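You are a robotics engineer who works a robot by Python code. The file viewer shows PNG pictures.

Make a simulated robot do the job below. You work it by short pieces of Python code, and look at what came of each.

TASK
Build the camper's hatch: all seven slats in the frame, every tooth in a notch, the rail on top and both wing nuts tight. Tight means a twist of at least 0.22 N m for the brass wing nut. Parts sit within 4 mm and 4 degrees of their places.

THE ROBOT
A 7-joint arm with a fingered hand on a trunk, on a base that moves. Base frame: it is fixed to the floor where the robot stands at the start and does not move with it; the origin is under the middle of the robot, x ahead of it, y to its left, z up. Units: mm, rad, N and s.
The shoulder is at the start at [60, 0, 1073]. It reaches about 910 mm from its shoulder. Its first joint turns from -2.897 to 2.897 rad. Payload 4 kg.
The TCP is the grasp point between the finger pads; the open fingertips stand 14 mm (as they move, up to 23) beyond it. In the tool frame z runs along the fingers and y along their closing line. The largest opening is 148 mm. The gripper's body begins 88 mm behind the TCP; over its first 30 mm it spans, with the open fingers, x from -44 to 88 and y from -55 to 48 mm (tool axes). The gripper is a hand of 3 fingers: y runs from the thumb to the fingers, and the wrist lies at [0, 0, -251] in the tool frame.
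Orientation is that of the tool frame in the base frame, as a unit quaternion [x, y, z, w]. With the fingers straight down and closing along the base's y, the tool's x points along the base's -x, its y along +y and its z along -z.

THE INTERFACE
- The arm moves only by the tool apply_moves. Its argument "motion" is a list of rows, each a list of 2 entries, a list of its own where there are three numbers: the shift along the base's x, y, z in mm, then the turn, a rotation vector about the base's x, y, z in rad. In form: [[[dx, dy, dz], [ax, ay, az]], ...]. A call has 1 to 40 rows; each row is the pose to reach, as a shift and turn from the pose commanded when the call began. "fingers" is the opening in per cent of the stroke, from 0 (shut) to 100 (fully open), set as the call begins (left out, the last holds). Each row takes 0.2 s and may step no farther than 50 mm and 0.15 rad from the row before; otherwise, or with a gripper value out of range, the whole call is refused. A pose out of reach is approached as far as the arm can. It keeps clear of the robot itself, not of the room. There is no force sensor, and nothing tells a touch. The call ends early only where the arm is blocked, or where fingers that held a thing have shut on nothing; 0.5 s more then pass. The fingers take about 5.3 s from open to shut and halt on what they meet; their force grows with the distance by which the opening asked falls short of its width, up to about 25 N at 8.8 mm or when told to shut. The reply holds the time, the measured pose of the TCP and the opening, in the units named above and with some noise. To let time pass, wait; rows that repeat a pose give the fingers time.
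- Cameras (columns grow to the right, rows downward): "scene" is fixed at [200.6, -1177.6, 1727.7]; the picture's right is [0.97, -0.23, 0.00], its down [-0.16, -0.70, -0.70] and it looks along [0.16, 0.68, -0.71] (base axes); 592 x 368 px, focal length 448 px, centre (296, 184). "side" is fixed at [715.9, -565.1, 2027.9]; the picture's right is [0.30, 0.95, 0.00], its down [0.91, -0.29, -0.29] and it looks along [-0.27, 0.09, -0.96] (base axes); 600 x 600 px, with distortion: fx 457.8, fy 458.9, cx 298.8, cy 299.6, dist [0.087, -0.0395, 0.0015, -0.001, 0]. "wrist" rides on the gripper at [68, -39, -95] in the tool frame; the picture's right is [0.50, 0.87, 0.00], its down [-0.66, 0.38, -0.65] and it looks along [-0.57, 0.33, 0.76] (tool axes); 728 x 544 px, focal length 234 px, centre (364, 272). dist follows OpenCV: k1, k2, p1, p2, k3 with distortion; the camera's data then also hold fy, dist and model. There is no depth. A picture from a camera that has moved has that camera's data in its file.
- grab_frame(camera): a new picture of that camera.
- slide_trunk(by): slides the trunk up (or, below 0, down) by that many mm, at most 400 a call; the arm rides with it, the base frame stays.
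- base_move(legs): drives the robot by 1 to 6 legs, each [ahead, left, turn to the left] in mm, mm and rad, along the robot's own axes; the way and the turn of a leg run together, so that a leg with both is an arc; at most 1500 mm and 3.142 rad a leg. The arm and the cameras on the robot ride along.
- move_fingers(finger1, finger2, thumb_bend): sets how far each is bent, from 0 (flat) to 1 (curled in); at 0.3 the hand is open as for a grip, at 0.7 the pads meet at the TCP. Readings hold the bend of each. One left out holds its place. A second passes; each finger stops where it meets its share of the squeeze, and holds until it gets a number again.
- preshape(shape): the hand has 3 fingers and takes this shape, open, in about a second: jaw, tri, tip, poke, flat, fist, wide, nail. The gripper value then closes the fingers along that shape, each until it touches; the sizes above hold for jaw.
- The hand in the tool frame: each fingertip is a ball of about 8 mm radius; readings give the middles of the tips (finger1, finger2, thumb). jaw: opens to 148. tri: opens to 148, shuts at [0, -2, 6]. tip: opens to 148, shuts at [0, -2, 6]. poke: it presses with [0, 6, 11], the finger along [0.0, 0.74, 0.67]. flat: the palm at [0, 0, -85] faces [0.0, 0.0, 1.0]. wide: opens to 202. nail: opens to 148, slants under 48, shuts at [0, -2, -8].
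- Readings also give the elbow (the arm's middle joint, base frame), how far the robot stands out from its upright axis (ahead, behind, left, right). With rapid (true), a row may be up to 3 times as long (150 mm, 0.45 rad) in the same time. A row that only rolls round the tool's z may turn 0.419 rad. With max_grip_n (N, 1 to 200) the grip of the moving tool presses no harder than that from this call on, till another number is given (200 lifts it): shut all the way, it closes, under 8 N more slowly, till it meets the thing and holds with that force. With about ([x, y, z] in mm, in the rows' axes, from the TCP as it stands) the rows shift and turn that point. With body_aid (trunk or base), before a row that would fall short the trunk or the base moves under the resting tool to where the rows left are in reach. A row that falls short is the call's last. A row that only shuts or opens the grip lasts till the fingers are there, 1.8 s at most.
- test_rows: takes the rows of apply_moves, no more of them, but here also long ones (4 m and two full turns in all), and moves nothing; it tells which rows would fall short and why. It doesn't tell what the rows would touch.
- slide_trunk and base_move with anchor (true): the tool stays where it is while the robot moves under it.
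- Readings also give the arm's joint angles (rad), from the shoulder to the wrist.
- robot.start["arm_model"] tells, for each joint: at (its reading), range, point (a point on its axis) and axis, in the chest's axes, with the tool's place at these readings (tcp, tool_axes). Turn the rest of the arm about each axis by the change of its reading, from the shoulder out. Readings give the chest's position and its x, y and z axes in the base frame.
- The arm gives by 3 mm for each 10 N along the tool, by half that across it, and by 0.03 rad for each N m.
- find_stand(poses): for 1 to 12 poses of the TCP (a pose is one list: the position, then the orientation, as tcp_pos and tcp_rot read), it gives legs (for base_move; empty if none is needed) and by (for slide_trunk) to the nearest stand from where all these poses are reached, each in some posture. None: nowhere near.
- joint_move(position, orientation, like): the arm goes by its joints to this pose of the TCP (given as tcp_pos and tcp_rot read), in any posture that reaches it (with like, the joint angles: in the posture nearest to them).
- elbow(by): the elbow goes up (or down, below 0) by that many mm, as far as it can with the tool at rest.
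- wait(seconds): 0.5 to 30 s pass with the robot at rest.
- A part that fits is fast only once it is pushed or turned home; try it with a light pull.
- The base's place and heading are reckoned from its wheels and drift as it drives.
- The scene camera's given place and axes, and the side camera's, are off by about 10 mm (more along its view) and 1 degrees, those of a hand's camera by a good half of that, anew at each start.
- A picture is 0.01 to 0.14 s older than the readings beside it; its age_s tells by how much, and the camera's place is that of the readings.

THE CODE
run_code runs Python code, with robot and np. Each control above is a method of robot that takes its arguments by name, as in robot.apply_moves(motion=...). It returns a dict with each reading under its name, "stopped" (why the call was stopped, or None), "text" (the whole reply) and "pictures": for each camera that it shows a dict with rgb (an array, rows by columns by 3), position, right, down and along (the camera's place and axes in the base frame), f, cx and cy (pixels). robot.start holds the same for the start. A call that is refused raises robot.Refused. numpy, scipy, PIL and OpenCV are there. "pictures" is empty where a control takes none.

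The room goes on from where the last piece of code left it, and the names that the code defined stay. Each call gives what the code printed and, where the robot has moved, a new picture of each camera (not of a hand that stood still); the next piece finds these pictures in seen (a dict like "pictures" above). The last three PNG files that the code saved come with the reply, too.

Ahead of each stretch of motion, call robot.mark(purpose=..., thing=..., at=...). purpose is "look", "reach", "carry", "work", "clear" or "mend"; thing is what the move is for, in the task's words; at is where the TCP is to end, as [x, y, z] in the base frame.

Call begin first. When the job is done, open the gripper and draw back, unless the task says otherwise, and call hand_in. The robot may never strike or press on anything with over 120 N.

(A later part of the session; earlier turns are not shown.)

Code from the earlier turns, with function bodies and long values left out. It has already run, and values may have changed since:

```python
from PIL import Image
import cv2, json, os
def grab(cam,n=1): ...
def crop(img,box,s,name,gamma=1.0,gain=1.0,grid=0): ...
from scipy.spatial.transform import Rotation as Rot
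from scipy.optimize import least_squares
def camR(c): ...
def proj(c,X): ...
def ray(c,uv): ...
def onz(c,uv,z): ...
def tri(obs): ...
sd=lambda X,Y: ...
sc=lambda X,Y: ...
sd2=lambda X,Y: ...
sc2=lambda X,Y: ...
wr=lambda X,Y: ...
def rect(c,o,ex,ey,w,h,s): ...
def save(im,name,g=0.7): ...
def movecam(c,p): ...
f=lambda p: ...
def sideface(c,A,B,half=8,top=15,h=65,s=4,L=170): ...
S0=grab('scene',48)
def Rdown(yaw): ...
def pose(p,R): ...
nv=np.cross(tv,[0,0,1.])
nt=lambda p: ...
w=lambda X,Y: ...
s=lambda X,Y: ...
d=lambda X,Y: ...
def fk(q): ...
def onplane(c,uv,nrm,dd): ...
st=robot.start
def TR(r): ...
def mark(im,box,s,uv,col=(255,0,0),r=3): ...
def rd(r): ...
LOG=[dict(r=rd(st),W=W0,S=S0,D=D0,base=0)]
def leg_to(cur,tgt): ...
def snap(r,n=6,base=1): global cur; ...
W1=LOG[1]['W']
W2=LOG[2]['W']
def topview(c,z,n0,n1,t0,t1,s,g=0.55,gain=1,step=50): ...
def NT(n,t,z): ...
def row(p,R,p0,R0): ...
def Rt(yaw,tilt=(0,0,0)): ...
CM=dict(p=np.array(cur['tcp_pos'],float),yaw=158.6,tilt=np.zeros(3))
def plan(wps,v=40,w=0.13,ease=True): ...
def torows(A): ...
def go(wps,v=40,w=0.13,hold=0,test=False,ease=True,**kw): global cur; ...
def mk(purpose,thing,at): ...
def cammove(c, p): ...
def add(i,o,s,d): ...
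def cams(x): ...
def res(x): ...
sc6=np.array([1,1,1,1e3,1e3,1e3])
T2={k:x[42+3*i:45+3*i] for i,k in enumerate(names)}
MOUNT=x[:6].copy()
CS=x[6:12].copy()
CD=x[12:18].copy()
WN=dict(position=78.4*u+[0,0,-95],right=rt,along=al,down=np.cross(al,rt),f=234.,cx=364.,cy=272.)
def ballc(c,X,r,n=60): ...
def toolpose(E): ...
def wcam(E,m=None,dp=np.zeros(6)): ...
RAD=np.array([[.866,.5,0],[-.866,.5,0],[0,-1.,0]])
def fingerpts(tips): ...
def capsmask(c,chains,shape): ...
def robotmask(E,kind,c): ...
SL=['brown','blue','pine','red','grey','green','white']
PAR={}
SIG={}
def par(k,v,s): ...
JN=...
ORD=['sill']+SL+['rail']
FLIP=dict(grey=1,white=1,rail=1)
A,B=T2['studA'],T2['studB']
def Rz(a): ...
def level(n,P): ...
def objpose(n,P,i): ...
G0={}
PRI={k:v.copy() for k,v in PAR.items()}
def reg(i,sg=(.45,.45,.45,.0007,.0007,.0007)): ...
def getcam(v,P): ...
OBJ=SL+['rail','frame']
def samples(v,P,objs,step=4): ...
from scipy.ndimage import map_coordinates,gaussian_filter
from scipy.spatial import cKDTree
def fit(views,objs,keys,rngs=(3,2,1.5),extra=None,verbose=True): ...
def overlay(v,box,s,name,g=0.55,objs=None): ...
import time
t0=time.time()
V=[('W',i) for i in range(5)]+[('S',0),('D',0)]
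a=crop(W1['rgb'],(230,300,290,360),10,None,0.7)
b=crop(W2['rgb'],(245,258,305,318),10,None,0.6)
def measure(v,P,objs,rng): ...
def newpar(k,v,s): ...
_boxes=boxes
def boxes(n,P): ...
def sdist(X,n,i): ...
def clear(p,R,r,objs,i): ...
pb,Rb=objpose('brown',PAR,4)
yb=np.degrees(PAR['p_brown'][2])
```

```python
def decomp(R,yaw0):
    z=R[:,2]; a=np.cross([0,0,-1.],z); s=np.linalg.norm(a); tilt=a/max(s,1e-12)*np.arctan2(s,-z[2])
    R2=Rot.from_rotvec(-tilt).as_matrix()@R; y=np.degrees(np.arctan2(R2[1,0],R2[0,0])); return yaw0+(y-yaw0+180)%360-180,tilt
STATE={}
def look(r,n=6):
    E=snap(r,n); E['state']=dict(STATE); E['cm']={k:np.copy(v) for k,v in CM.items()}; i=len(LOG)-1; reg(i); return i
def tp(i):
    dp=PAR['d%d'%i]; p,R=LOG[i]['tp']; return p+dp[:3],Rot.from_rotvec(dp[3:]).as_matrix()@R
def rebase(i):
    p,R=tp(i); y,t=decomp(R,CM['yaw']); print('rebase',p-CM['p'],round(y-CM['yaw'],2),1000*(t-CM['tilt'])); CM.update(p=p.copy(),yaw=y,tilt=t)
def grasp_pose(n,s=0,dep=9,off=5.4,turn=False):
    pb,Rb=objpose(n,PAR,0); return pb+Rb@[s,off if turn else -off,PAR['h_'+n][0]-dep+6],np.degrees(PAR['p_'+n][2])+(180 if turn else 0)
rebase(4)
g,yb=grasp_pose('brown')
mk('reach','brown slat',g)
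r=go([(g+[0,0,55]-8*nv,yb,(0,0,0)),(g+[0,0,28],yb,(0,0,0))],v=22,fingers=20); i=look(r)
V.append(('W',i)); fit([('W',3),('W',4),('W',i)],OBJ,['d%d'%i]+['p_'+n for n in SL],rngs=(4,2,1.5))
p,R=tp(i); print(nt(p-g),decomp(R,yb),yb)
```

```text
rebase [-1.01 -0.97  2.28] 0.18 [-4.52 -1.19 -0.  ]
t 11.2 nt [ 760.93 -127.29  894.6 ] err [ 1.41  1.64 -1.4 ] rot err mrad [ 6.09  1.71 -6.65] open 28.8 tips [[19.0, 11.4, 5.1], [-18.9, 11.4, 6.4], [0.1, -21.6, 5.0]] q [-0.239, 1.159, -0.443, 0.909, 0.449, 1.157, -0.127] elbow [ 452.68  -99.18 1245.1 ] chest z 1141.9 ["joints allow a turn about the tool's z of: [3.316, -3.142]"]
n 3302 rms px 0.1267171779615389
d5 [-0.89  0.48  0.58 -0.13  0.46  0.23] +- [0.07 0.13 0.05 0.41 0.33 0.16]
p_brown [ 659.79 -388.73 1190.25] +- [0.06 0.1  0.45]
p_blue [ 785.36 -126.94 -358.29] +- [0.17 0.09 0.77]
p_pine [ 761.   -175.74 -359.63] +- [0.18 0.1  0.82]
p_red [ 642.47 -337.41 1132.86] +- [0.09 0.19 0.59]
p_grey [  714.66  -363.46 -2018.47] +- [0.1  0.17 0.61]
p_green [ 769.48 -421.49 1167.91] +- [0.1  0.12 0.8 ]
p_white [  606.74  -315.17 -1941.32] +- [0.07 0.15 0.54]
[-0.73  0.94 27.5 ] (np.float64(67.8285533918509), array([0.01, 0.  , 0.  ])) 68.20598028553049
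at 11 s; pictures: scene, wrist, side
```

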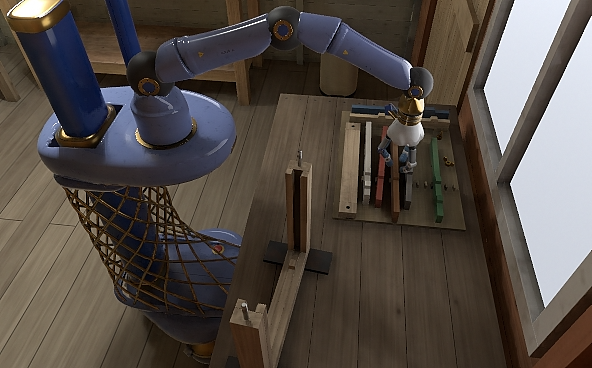

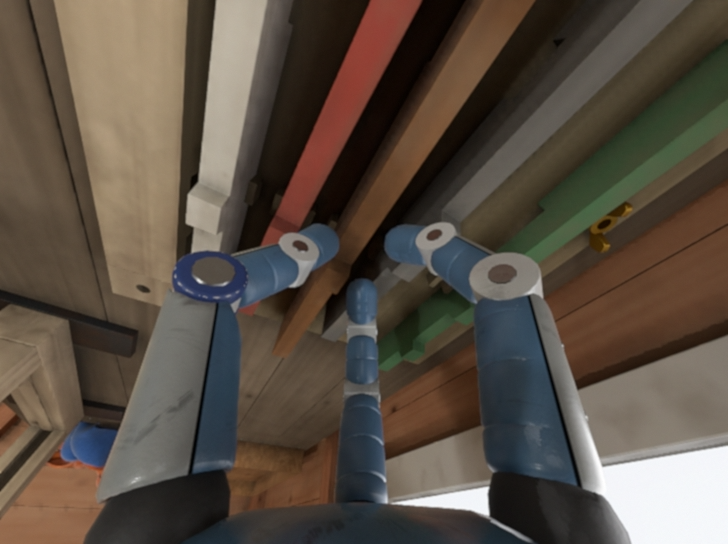

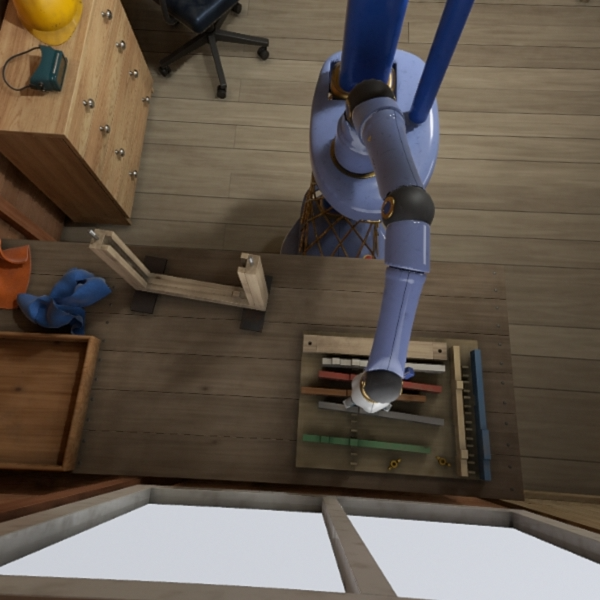

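```python
fit(V,OBJ,[k for k in PAR if k!='railstep'],rngs=(1.5,),verbose=False); print(PAR['mount']*sc6,PAR['zmat'],PAR['L'],PAR['th'],PAR['d5'])
g,yb=grasp_pose('brown',dep=9.5,off=5.1)
def rebase(i,kp=1,kr=.5):
    p,R=tp(i); y,t=decomp(R,CM['yaw']); print('rebase',p-CM['p'],round(y-CM['yaw'],2),1000*(t-CM['tilt'])); CM.update(p=CM['p']+kp*(p-CM['p']),yaw=CM['yaw']+kr*(y-CM['yaw']),tilt=CM['tilt']+kr*(t-CM['tilt']))
rebase(5,.7,.6)
Z0=(0,0,0)
r=go([(g,yb,Z0)],v=10)
r=go([(g,yb,Z0)],fingers=0,hold=2); i=look(r)
mk('carry','brown slat',[267,-706,900])
r=go([(g+[0,0,70],yb,Z0)],v=15)
def hold(n,i):
    k='g_'+n; pb,Rb=objpose(n,PAR,i); p,R=tp(i); G0[k]=R.T@Rb; newpar(k,np.r_[R.T@(pb-p),0,0,0],[3,3,3,.05,.03,.03]); STATE[n]=k
hold('brown',i); j=look(r)
fit([('W',j),('S',j),('D',j)],OBJ,['d%d'%j,'g_brown'],rngs=(5,3,1.5)); print(PRI['g_brown'])
overlay(('W',j),(200,0,620,400),2.5,'a.png',0.5)
```

```text
[ 0.47 -1.27  2.96 -6.51  3.16 -2.19] [831.2] [306.56] [14.75] [-0.51  0.31  0.27  0.    0.    0.  ]
rebase [ 0.04  0.98 -0.81] -0.37 [5.74 3.76 0.  ]
t 12.5 nt [ 759.63 -129.5   868.5 ] err [-0.67  0.08  1.53] rot err mrad [ 5.02 -3.85  1.08] open 28.8 tips [[19.0, 11.4, 5.1], [-18.9, 11.4, 6.4], [0.1, -21.6, 5.0]] q [-0.23, 1.199, -0.428, 0.913, 0.454, 1.103, -0.143] elbow [ 458.18  -98.16 1230.8 ] chest z 1141.9 ["joints allow a turn about the tool's z of: [3.316, -3.142]"]
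t 14.5 nt [ 759.57 -129.63  868.3 ] err [-0.77 -0.02  1.33] rot err mrad [ 5.02 -3.85  1.08] open 18.9 tips [[3.1, 6.3, 3.4], [-6.0, 7.2, 2.5], [-0.4, -17.6, 5.1]] q [-0.23, 1.199, -0.428, 0.915, 0.452, 1.103, -0.143] elbow [ 458.18  -98.16 1230.8 ] chest z 1141.9 ["joints allow a turn about the tool's z of: [3.316, -3.142]"]
t 16.2 nt [ 761.79 -129.    937.6 ] err [ 1.53 -0.22  0.63] rot err mrad [ 3.36 -4.97  1.08] open 18.5 tips [[3.1, 6.3, 3.4], [-7.1, 7.4, 1.4], [-0.4, -17.6, 5.1]] q [-0.248, 1.101, -0.478, 0.897, 0.457, 1.225, -0.141] elbow [ 447.6   -98.75 1264.6 ] chest z 1142.0 ["joints allow a turn about the tool's z of: [3.316, -3.142]"]
n 3857 rms px 0.10530925668171871
d7 [ 0.29 -0.04  0.04  0.5   1.09 -0.26] +- [0.06 0.09 0.05 0.47 0.35 0.14]
g_brown [ -0.4   -5.13  35.37 -29.49   9.6   47.78] +- [0.43 0.14 0.33 3.18 4.04 1.48]
[ 1.42 -4.79 36.24  0.    0.    0.  ]
at 16 s; pictures: scene, wrist, side, a.png
```

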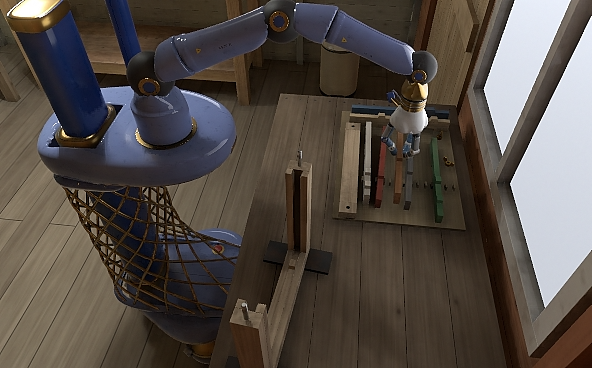

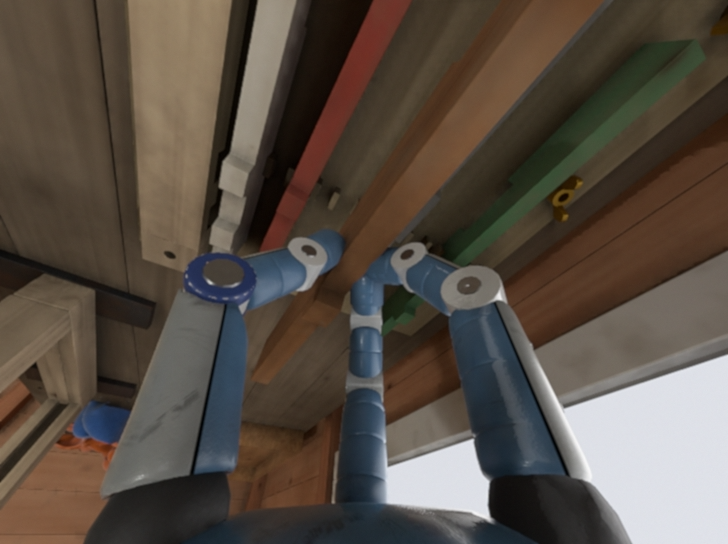

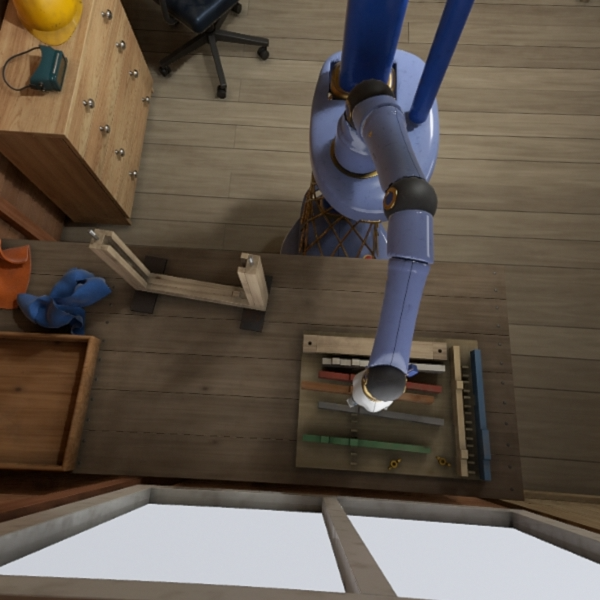

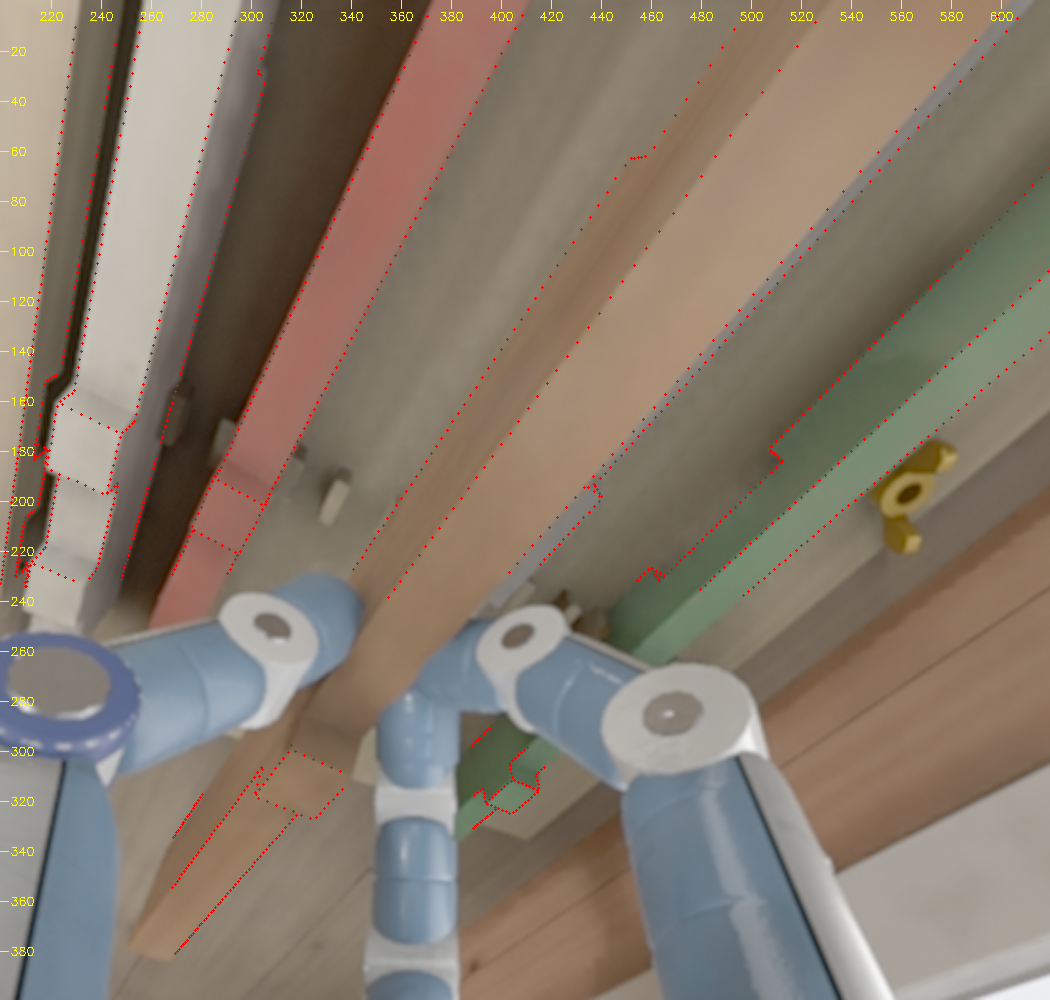

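```python
def fingerpts(tips):
    out=[]
    for i,t_ in enumerate(np.array(tips)):
        r=t_@RAD[i]; k=(r-25)/57; lat=t_-RAD[i]*r; lat[2]=0
        if k>=0: mid=((54 if i==2 else 52)+12*k,-45-5*k); dis=((35+41*k,-18-2*k) if i==2 else (40+36*k,-15-5*k))
        else: mid=((54 if i==2 else 52)+38*k,-45); dis=((35+48*k,-18) if i==2 else (40+54*k,-15))
        out.append([RAD[i]*38+[0,0,-95],RAD[i]*mid[0]+[0,0,mid[1]]+.5*lat,RAD[i]*dis[0]+[0,0,dis[1]]+.8*lat,t_])
    return out
_rm=robotmask
def robotmask(E,kind,c):
    if kind!='W': return _rm(E,kind,c)
    F=fingerpts(E['r']['fingertips']); m=capsmask(cammove(WN,PAR['mount']),[(f[1:],[15.5,13.5,10]) for f in F]+[(f[:2],[12.5,13]) for f in F],(544,728)); m[480:]=1; m[300:,70:235]=1; m[300:,485:645]=1; return m
def FR(s,w,z):
    q=PAR['p_frame']; return np.array([q[0],q[1],0])+Rz(q[2])@np.array([s,w,z],float)
def inhand(n):
    k=STATE[n]; g=PAR[k]; return g[:3],Rot.from_rotvec(g[3:]).as_matrix()@G0[k]
def toolfor(n,pos,Ro=None,yaw0=None):
    gp,gR=inhand(n); Ro=Rz(PAR['p_frame'][2]) if Ro is None else Ro
    R=Ro@gR.T; y,t=decomp(R,CM['yaw'] if yaw0 is None else yaw0); return (np.array(pos)-R@gp,y,t)
def report(n,i):
    p,R=objpose(n,PAR,i); q=PAR['p_frame']; F=Rz(q[2]).T
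    print(n,'ends in frame',F@(p+R@[-153,0,0]-FR(0,0,0)),F@(p+R@[153,0,0]-FR(0,0,0)),'rot mrad',1000*Rot.from_matrix(F@R).as_rotvec())
def regrip(n):
    k0=STATE[n]; k='g_%s_%d'%(n,len(LOG)); G0[k]=G0[k0]; newpar(k,PAR[k0].copy(),[2,2,2,.03,.03,.03]); STATE[n]=k; return k
LOG[j].pop('mW'); fit([('W',j),('S',j),('D',j)],OBJ,['d%d'%j,'g_brown'],rngs=(3,1.5))
ZT=PAR['frame'][6]; print(PAR['frame'])
wps=[(NT(715,-230,1060),None,None),toolfor('brown',FR(25,-110,ZT+18)),toolfor('brown',FR(0,-35,ZT+20)),toolfor('brown',FR(0,0,ZT+12))]
go(wps,test=True)
r=go(wps,v=28); k=regrip('brown'); i=look(r,10)
fit([('W',i),('S',i),('D',i)],OBJ,['d%d'%i,k],rngs=(5,3,1.5)); report('brown',i)
overlay(('W',i),(180,180,480,480),4,'a.png',0.5); overlay(('S',i),(210,135,350,345),5,'b.png',0.6)
```

```text
n 3895 rms px 0.10564144478860163
d7 [ 0.29 -0.04  0.05  0.51  1.1  -0.24] +- [0.06 0.09 0.05 0.47 0.35 0.14]
g_brown [ -0.37  -5.14  35.29 -29.98   8.54  48.15] +- [0.39 0.13 0.28 3.16 2.08 0.92]
[ 140.42  154.    179.66    7.98   22.36  864.12 1118.33  833.24]
19 would fall short: row 11, 12, 13, 14, 15 (row 11: the arm is stretched; short by 10.0 mm and 0.0 rad; another posture of the arm reaches the last pose; with body_aid the robot looks for a place from which the rows are in reach)
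fingertips at the last pose, as now bent (base frame): [[281.0, -708.0, 1162.0], [277.0, -718.0, 1163.0], [257.0, -701.0, 1161.0]]
t 20.1 nt [ 681.11 -434.32 1141.4 ] err [210.22  60.38 -24.06] rot err mrad [ -2.4  -18.39  23.69] open 18.5 tips [[4.1, 6.7, 2.2], [-7.1, 7.4, 1.4], [-0.4, -17.6, 5.1]] q [0.408, 1.115, -0.593, 0.168, 0.55, 1.897, -0.471] elbow [ 418.56 -305.42 1261.1 ] chest z 1141.1 ['out of reach, approached as far as the arm can: row 16 (row 16: the arm is stretched; short by 28.0 mm and 0.0 rad)', "joints allow a turn about the tool's z of: [3.491, -2.443]"]
n 3326 rms px 0.12070079570501303
d8 [-0.09  0.11 -0.03 -0.66  1.08  0.45] +- [0.15 0.08 0.13 0.36 0.38 0.27]
g_brown_8 [  0.15  -5.12  35.22 -28.12  10.4   50.54] +- [0.44 0.1  0.29 3.29 2.72 0.9 ]
brown ends in frame [  -0.83 -161.34 1105.39] [ 305.09 -154.23 1107.07] rot mrad [-13.46  -5.63  23.2 ]
at 20 s; pictures: scene, wrist, side, a.png, b.png
```

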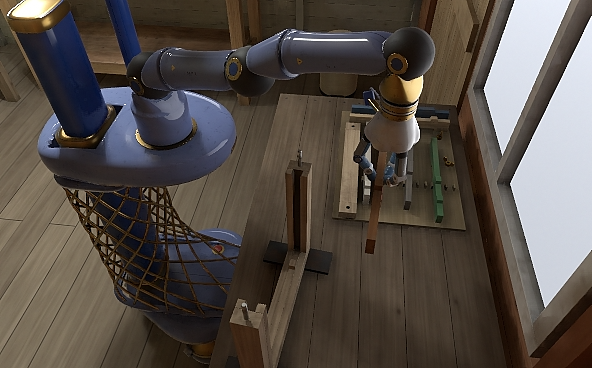

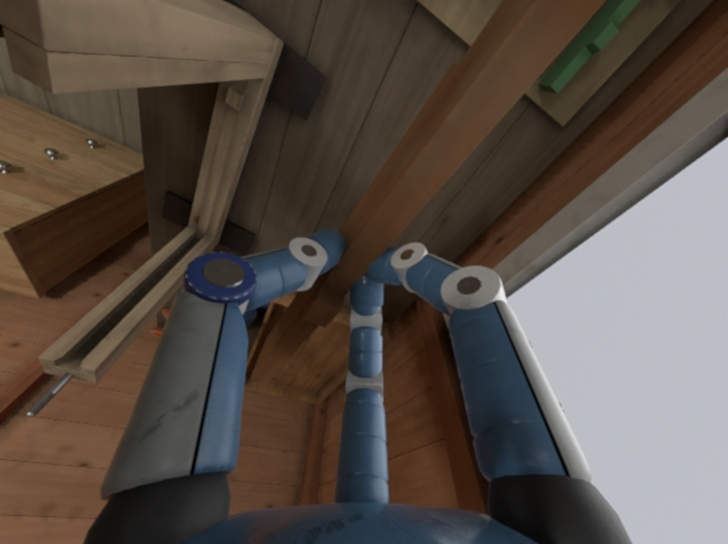

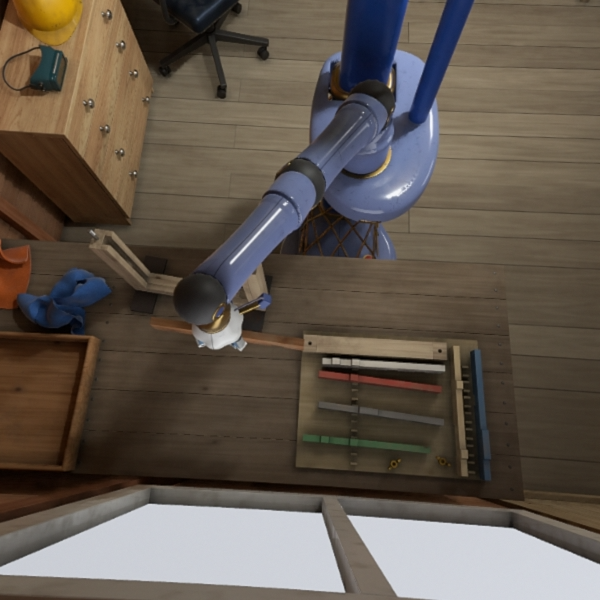

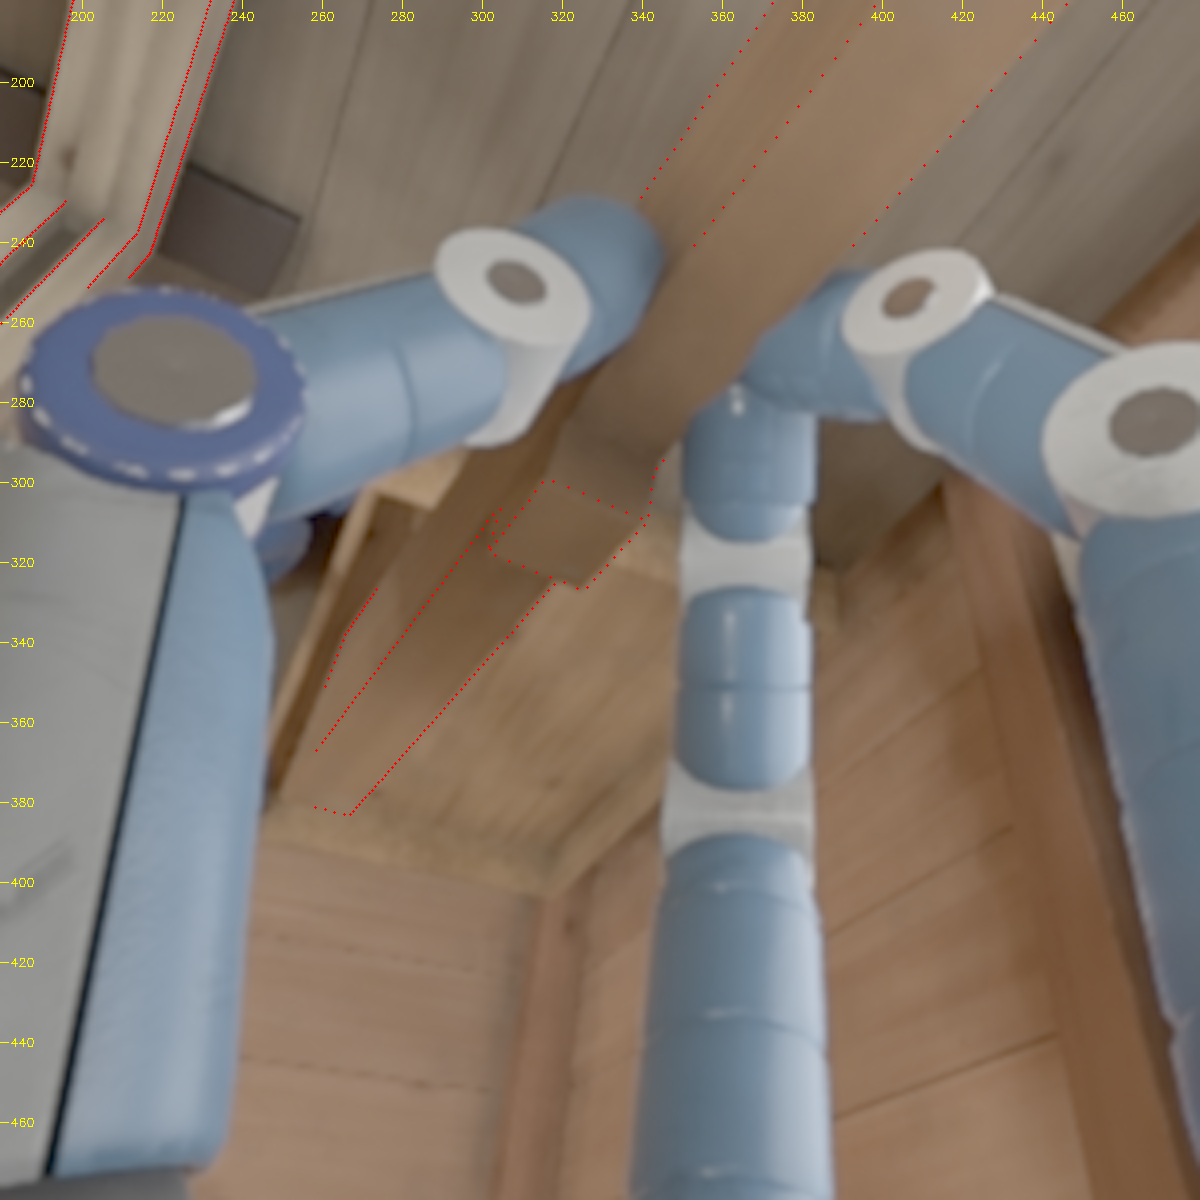

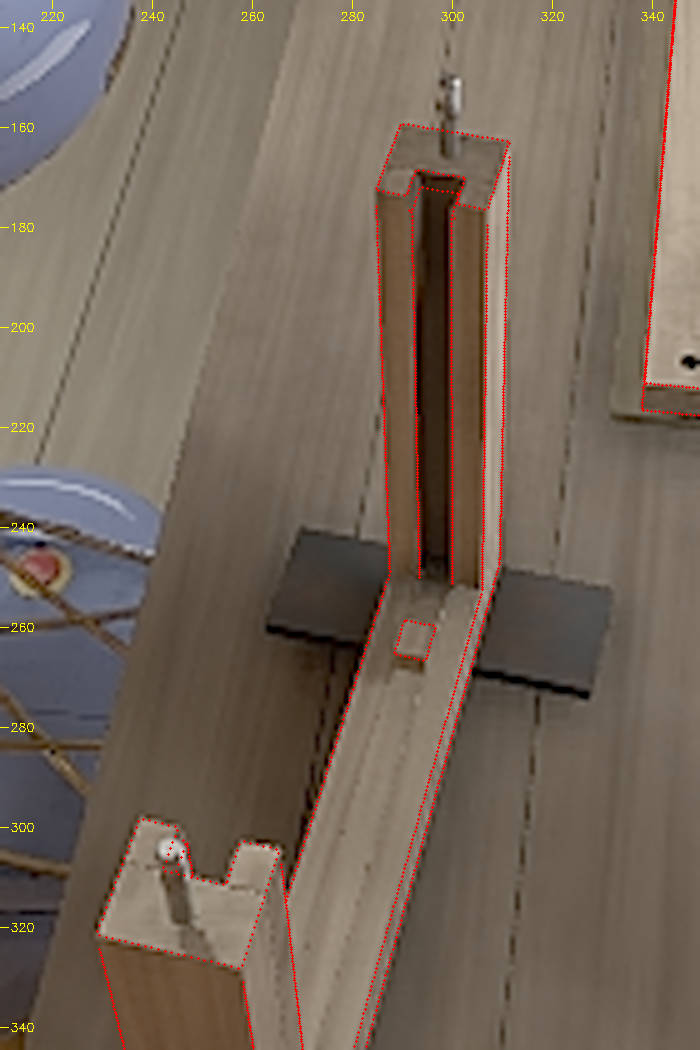

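```python
print(robot.test_rows(motion=[[[0,0,0],[0,0,0]]])['text']); p,R=tp(i); print(p+np.array(cur['fingertips'])@R.T)
rebase(i,1,1)
def reach(A):
    sh=np.array(cur['chest position'])+60*np.array(cur['chest axes'][0]); return np.array([np.linalg.norm(a[:3]-251*Rt(a[3],a[4:])[:,2]-sh) for a in A])
def go(wps,v=40,w=0.13,hold=0,test=False,ease=True,lim=660,**kw):
    global cur
    A=plan(wps,v,w,ease); A=np.vstack([A]+[A[-1:]]*hold); rr=reach(A)
    if test: 
        if len(A)>40: A=A[np.round(np.linspace(0,len(A)-1,40)).astype(int)]
        tx=robot.test_rows(motion=torows(A))['text']; print(len(A),'reach',rr.max().round(),tx); return 'every row' in tx
    if rr.max()>lim: raise RuntimeError('reach %s'%rr)
    for i in range(0,len(A),40):
        B=A[i:i+40]; r=robot.apply_moves(motion=torows(B),**kw); cur=rd(r)
        CM.update(p=B[-1,:3].copy(),yaw=B[-1,3],tilt=B[-1,4:].copy())
        if r['stopped'] or 'out of reach' in r['text']: print('STOPPED',r['text']); globals()['rlast']=r; raise RuntimeError('stopped')
    p,R=TR(r)
    extra=[l for l in r['text'].split('\n') if l.split(':')[0] not in st]
    print('t',r['time'],'nt',nt(p),'err',p-CM['p'],'mrad',1000*Rot.from_matrix(R@Rt(CM['yaw'],CM['tilt']).T).as_rotvec(),'open',r['opening'],'tips',r['fingertips'],'q',r['joint angles'],'elbow',nt(np.array(r['elbow'])).round(),'chest z',r['chest position'][2],extra)
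    return r
V+=[('W',7),('W',8),('S',8),('D',8)]
BASEK=['L','th','tooth','zmat','p_frame','frame','mouth','mount','cS','cD']
fit(V,OBJ,BASEK+['p_'+n for n in SL+['rail']]+['d%d'%a for a in sorted({v[1] for v in V})]+['g_brown',k],rngs=(1.5,),verbose=False)
for a in BASEK: print(a,PAR[a]*np.where(SIG[a]<.2,1000,1))
ZT=PAR['frame'][6]
wps=[toolfor('brown',FR(105,-75,ZT+19)),toolfor('brown',FR(2,-28,ZT+18)),toolfor('brown',FR(0,0,ZT+12))]
go(wps,test=True); print(wps[-1][0]+np.array(cur['fingertips'])@Rt(*wps[-1][1:]).T)
```

```text
every row is in reach
fingertips at the last pose, as now bent (base frame): [[492.0, -644.0, 1139.0], [487.0, -655.0, 1139.0], [467.0, -638.0, 1137.0]]
[[ 490.05 -646.68 1139.09]
 [ 486.22 -657.23 1139.89]
 [ 465.94 -641.08 1136.5 ]]
rebase [209.91  60.4  -24.08] 1.47 [ -4.3  -15.24   0.  ]
L [306.38]
th [14.72]
tooth [ 9.   10.07  4.26]
zmat [831.07]
p_frame [ 266.64 -706.22 1084.28]
frame [ 140.24  153.97  179.75    7.98   22.34  864.03 1118.19  833.16]
mouth [ 10.07 155.33]
mount [ 0.46 -1.37  3.08 -6.47  3.08 -2.8 ]
cS [-11.02   0.2   -7.71  -8.54   4.22  16.64]
cD [-6.21  0.52 -2.13  4.39 -0.34  8.23]
9 reach 657.0 every row is in reach
fingertips at the last pose, as now bent (base frame): [[281.0, -706.0, 1163.0], [277.0, -716.0, 1163.0], [257.0, -699.0, 1161.0]]
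[[ 279.94 -707.8  1162.97]
 [ 275.89 -718.26 1163.81]
 [ 255.94 -701.65 1160.72]]
at 20 s; pictures: scene, wrist, side
```

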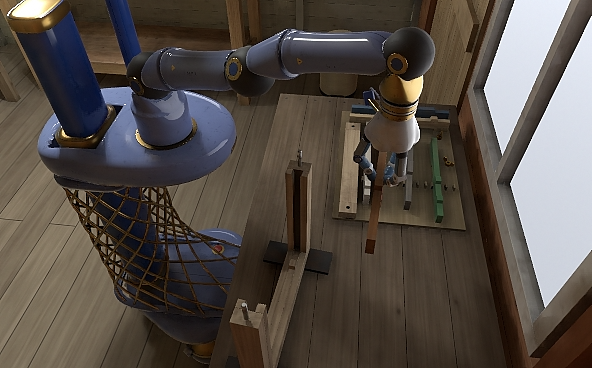

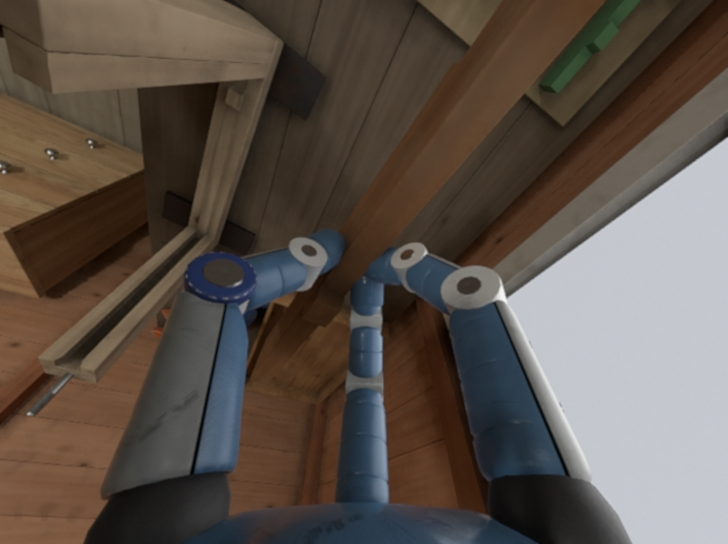

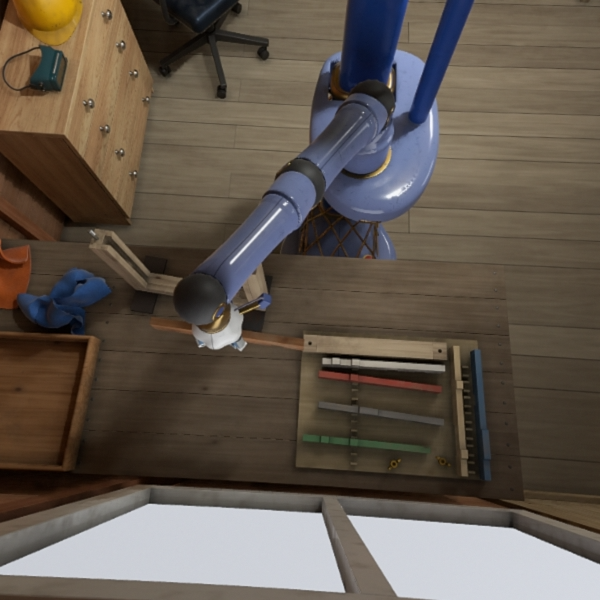

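```python
CM['p']=CM['p']+[1.2,2.3,0]
r=go(wps,v=26); k=regrip('brown'); i=look(r,10)
def track(n,i,rngs=(4,2.5,1.5),verbose=True):
    fit([('W',i),('S',i),('D',i)],OBJ,['d%d'%i,LOG[i]['state'][n]],rngs=rngs,verbose=verbose); report(n,i)
track('brown',i)
overlay(('W',i),(180,180,480,480),4,'a.png',0.5); overlay(('S',i),(210,135,350,345),5,'b.png',0.6)
```

```text
t 22.9 nt [ 505.2  -565.71 1165.1 ] err [-0.7   0.52 -0.26] mrad [-0.75  2.43 -0.68] open 18.5 tips [[4.1, 6.7, 2.2], [-7.1, 7.4, 1.4], [-0.4, -17.6, 5.1]] q [0.543, 0.686, -0.555, 0.972, 0.314, 1.574, -0.932] elbow [ 326. -297. 1383.] chest z 1142.5 ["joints allow a turn about the tool's z of: [4.189, -2.269]"]
n 3759 rms px 0.10041236512772213
d9 [ 0.05  0.71  0.    0.28 -0.04  0.25] +- [0.16 0.2  0.35 0.62 0.54 0.56]
g_brown_9 [  0.17  -5.19  35.07 -34.08   9.51  52.5 ] +- [0.24 0.08 0.2  2.65 1.57 0.71]
brown ends in frame [-152.46    1.66 1130.72] [ 153.53    1.22 1130.26] rot mrad [-4.8   1.52 -1.42]
at 23 s; pictures: scene, wrist, side, a.png, b.png
```

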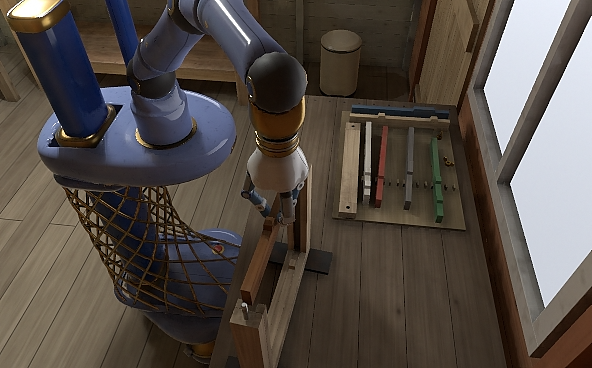

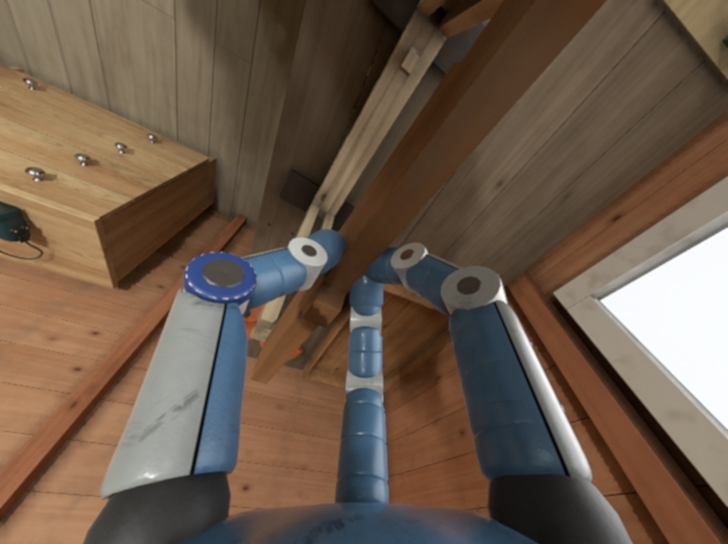

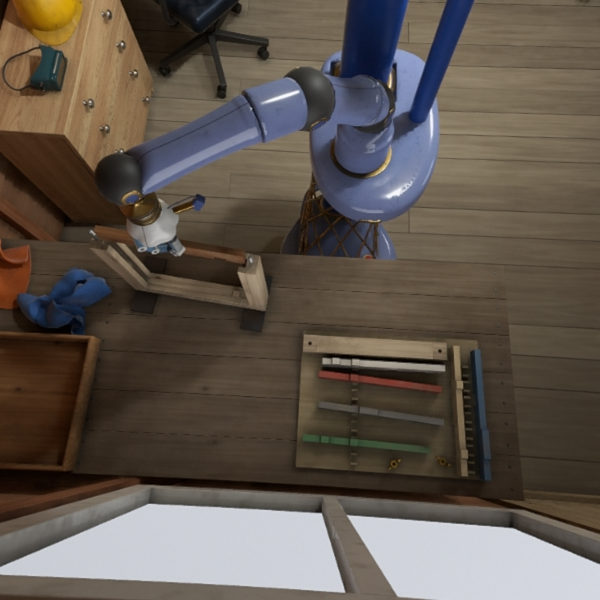

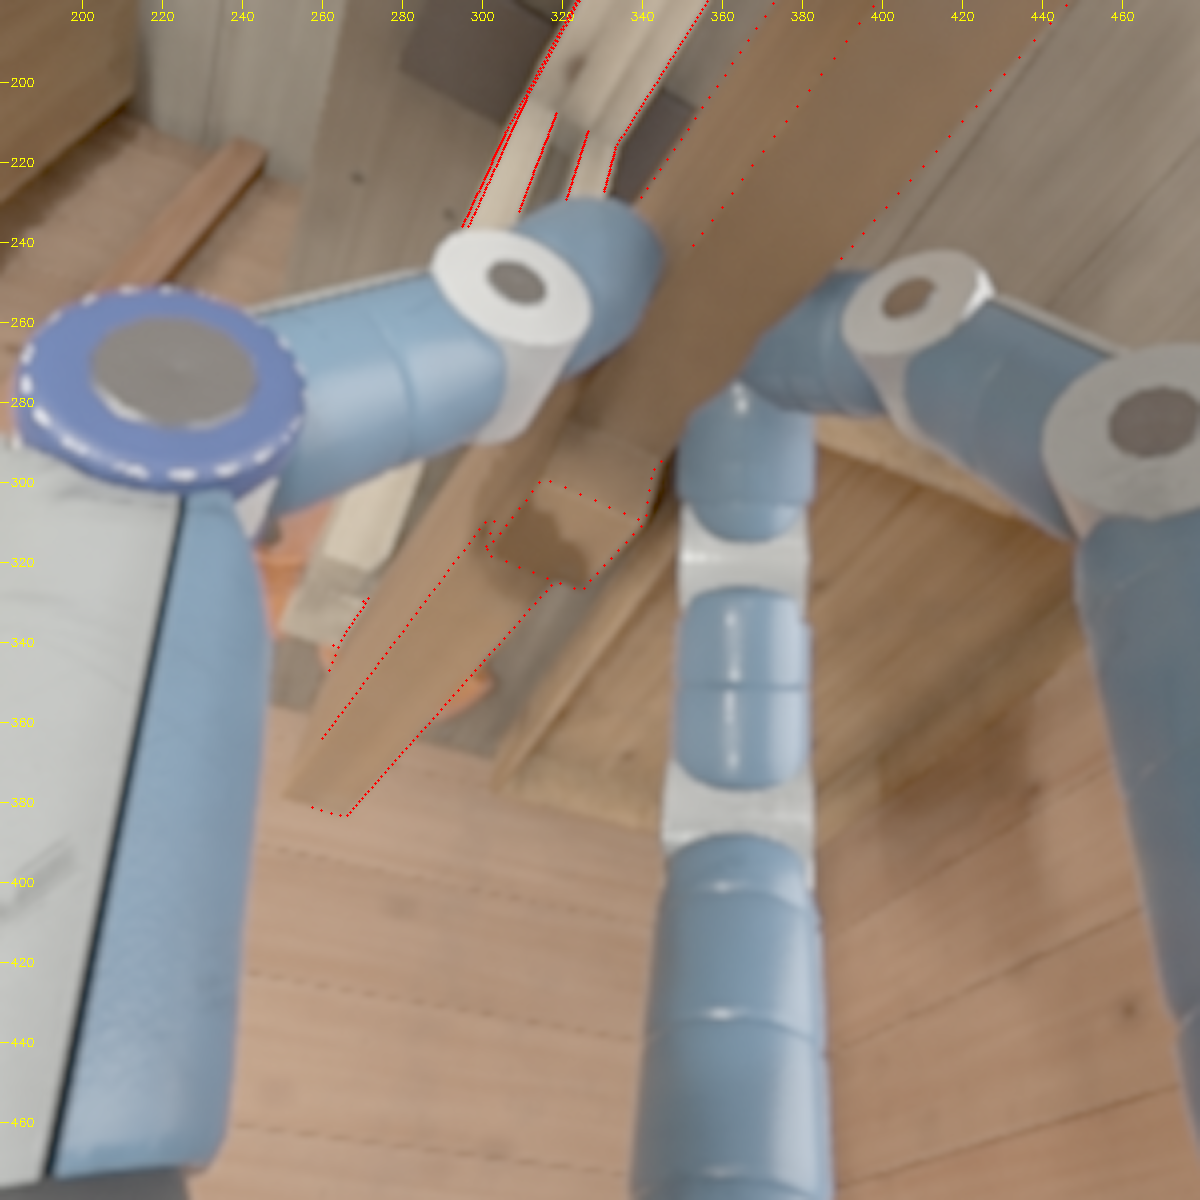

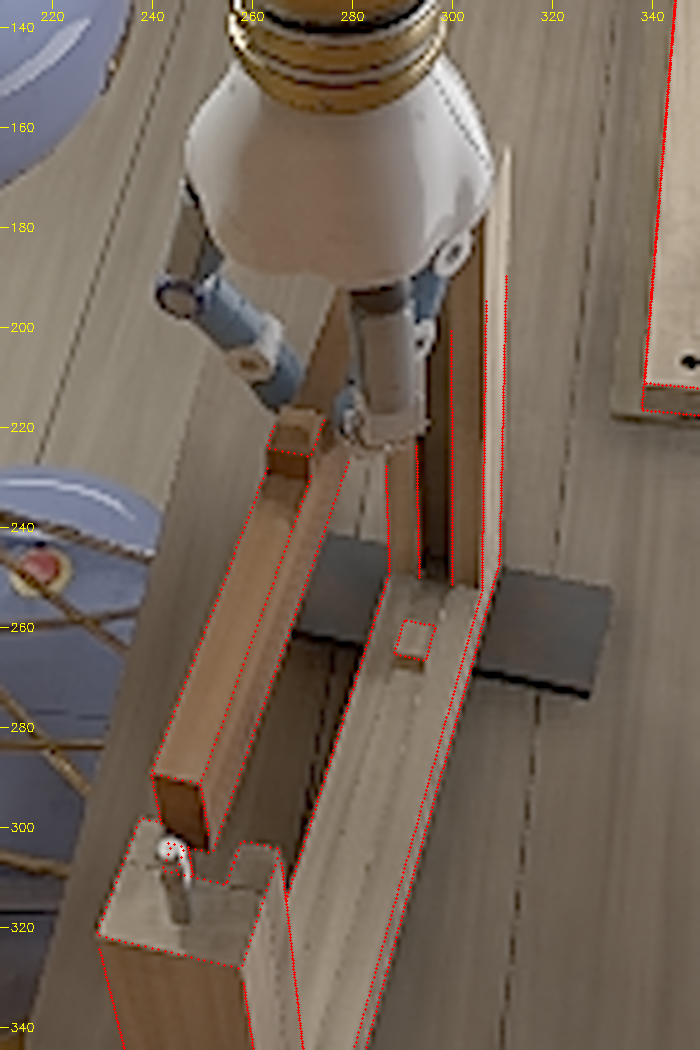

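```python
V+=[('W',9),('S',9),('D',9)]
def corr(n,i,pos,k=1.0,Ro=None):
    p,R=tp(i); y,t=decomp(R,CM['yaw']); c=LOG[i]['cm']; a=toolfor(n,pos,Ro)
    return (a[0]+k*(c['p']-p),a[1]+k*(float(c['yaw'])-y),a[2]+k*(c['tilt']-t))
r=go([corr('brown',i,FR(0,0,ZT+5)),corr('brown',i,FR(0,0,ZT-22))],v=6); i0=i; k=regrip('brown'); i=look(r,8)
track('brown',i)
a=overlay(('W',i),(220,260,370,410),5,None,0.5); b=overlay(('S',i),(200,195,350,345),5,None,0.6); Image.fromarray(np.hstack([a,b])).save('a.png')
```

```text
t 24.7 nt [ 509.41 -568.07 1130.  ] err [ 1.25 -1.92 -1.03] mrad [-0.93  1.04  0.62] open 18.5 tips [[4.1, 6.7, 2.2], [-7.1, 7.4, 1.4], [-0.4, -17.6, 5.1]] q [0.532, 0.7, -0.545, 1.054, 0.316, 1.484, -0.941] elbow [ 333. -298. 1379.] chest z 1142.5 ["joints allow a turn about the tool's z of: [4.189, -2.269]"]
n 3573 rms px 0.1052529925616514
d10 [-1.08  0.75 -0.1   0.25  0.26 -0.13] +- [0.16 0.2  0.25 0.64 0.54 0.54]
g_brown_10 [  0.92  -5.48  34.74 -30.72  18.31  51.21] +- [0.38 0.09 0.26 3.06 1.89 0.94]
brown ends in frame [-153.07   -0.56 1094.5 ] [ 152.91   -0.22 1097.43] rot mrad [ 2.23 -9.58  1.13]
at 25 s; pictures: scene, wrist, side, a.png
```

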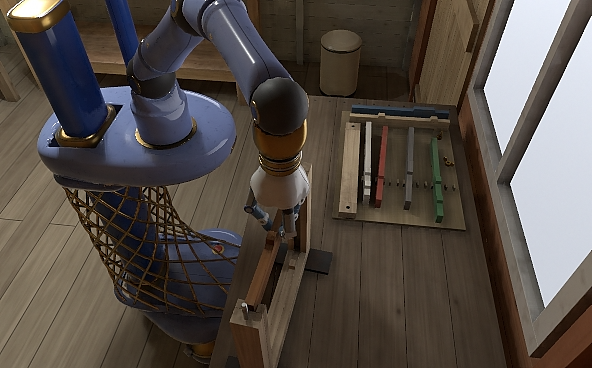

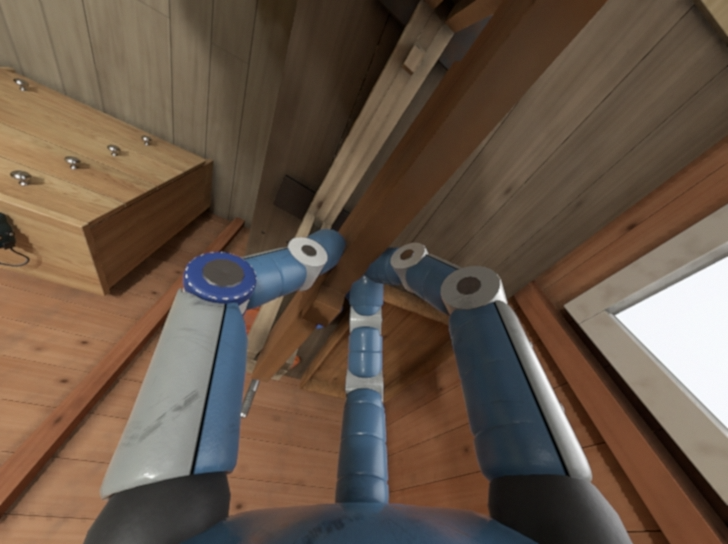

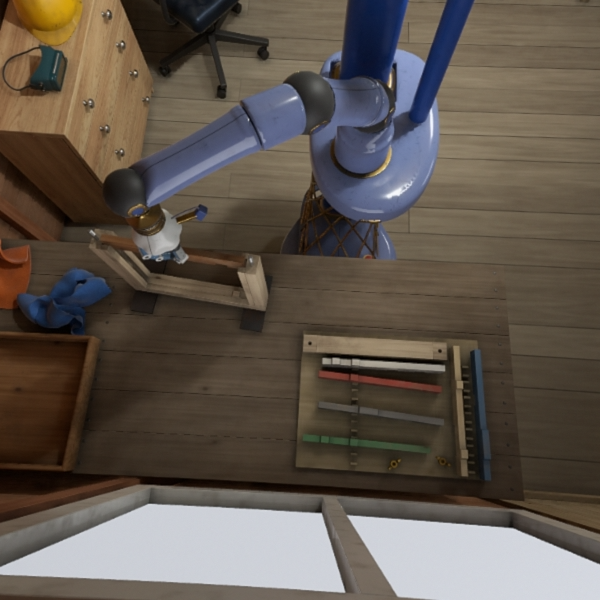

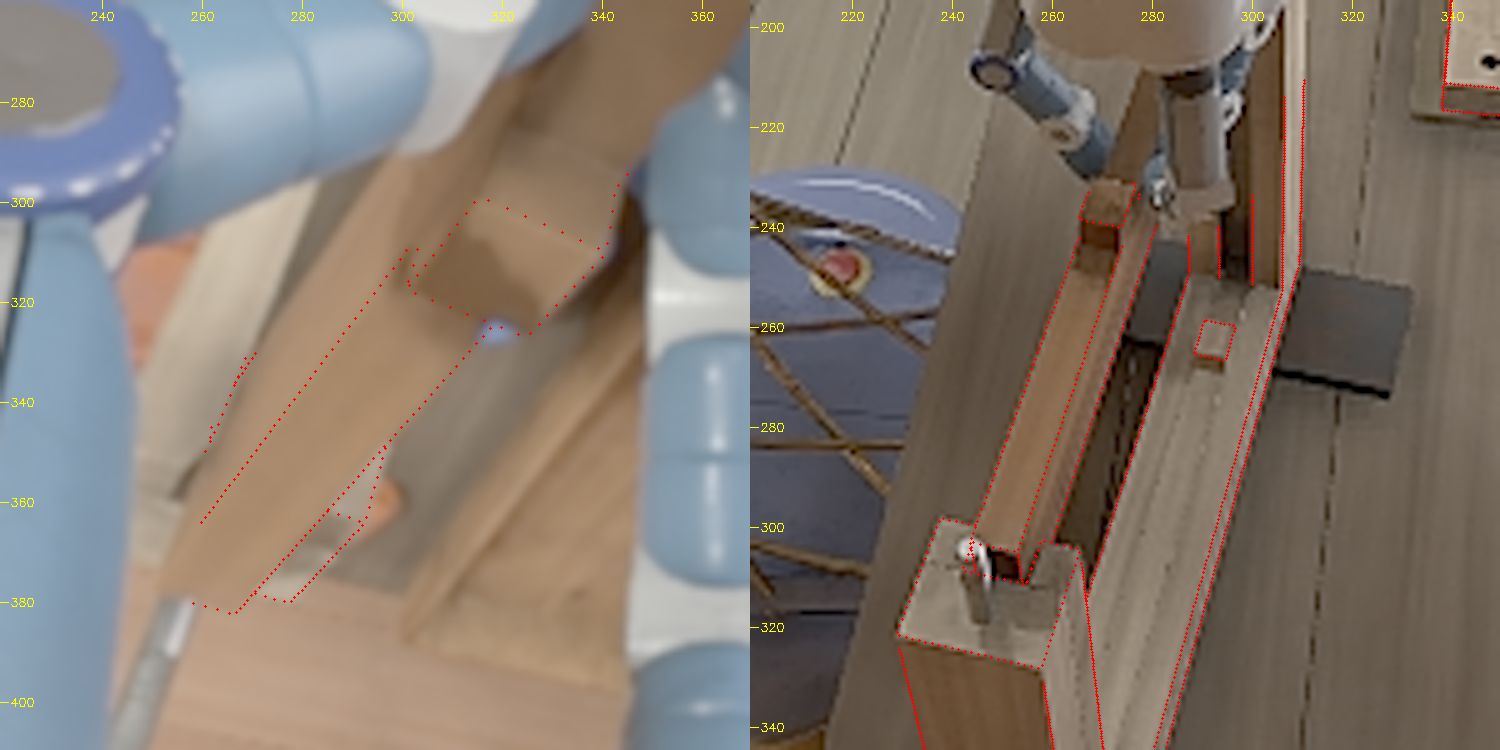

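```python
r=go([corr('brown',i,FR(0,0,ZT-130),k=.7)],v=12); k=regrip('brown'); i=look(r,8)
track('brown',i,rngs=(6,3,1.5))
a=overlay(('W',i),(220,260,370,410),5,None,0.5); b=overlay(('S',i),(200,195,350,345),5,None,0.6); Image.fromarray(np.hstack([a,b])).save('a.png')
```

```text
t 27.2 nt [ 507.38 -567.24 1022.2 ] err [ 0.11 -1.   -0.92] mrad [0.41 0.13 1.71] open 18.4 tips [[4.1, 6.7, 2.2], [-7.1, 7.4, 1.4], [-0.4, -17.6, 5.1]] q [0.497, 0.77, -0.539, 1.285, 0.361, 1.197, -0.984] elbow [ 350. -298. 1364.] chest z 1142.3 ["joints allow a turn about the tool's z of: [4.363, -2.618]"]
n 3170 rms px 0.10109330656436459
d11 [-0.1   0.08  0.29 -0.02 -0.4  -0.44] +- [0.11 0.21 0.39 0.68 0.62 0.54]
g_brown_11 [  0.3   -5.33  35.13 -26.99  14.88  51.03] +- [0.17 0.09 0.21 2.78 3.46 1.52]
brown ends in frame [-154.56   -0.35  988.41] [151.44  -0.37 987.62] rot mrad [ 3.39  2.59 -0.06]
at 27 s; pictures: scene, wrist, side, a.png
```

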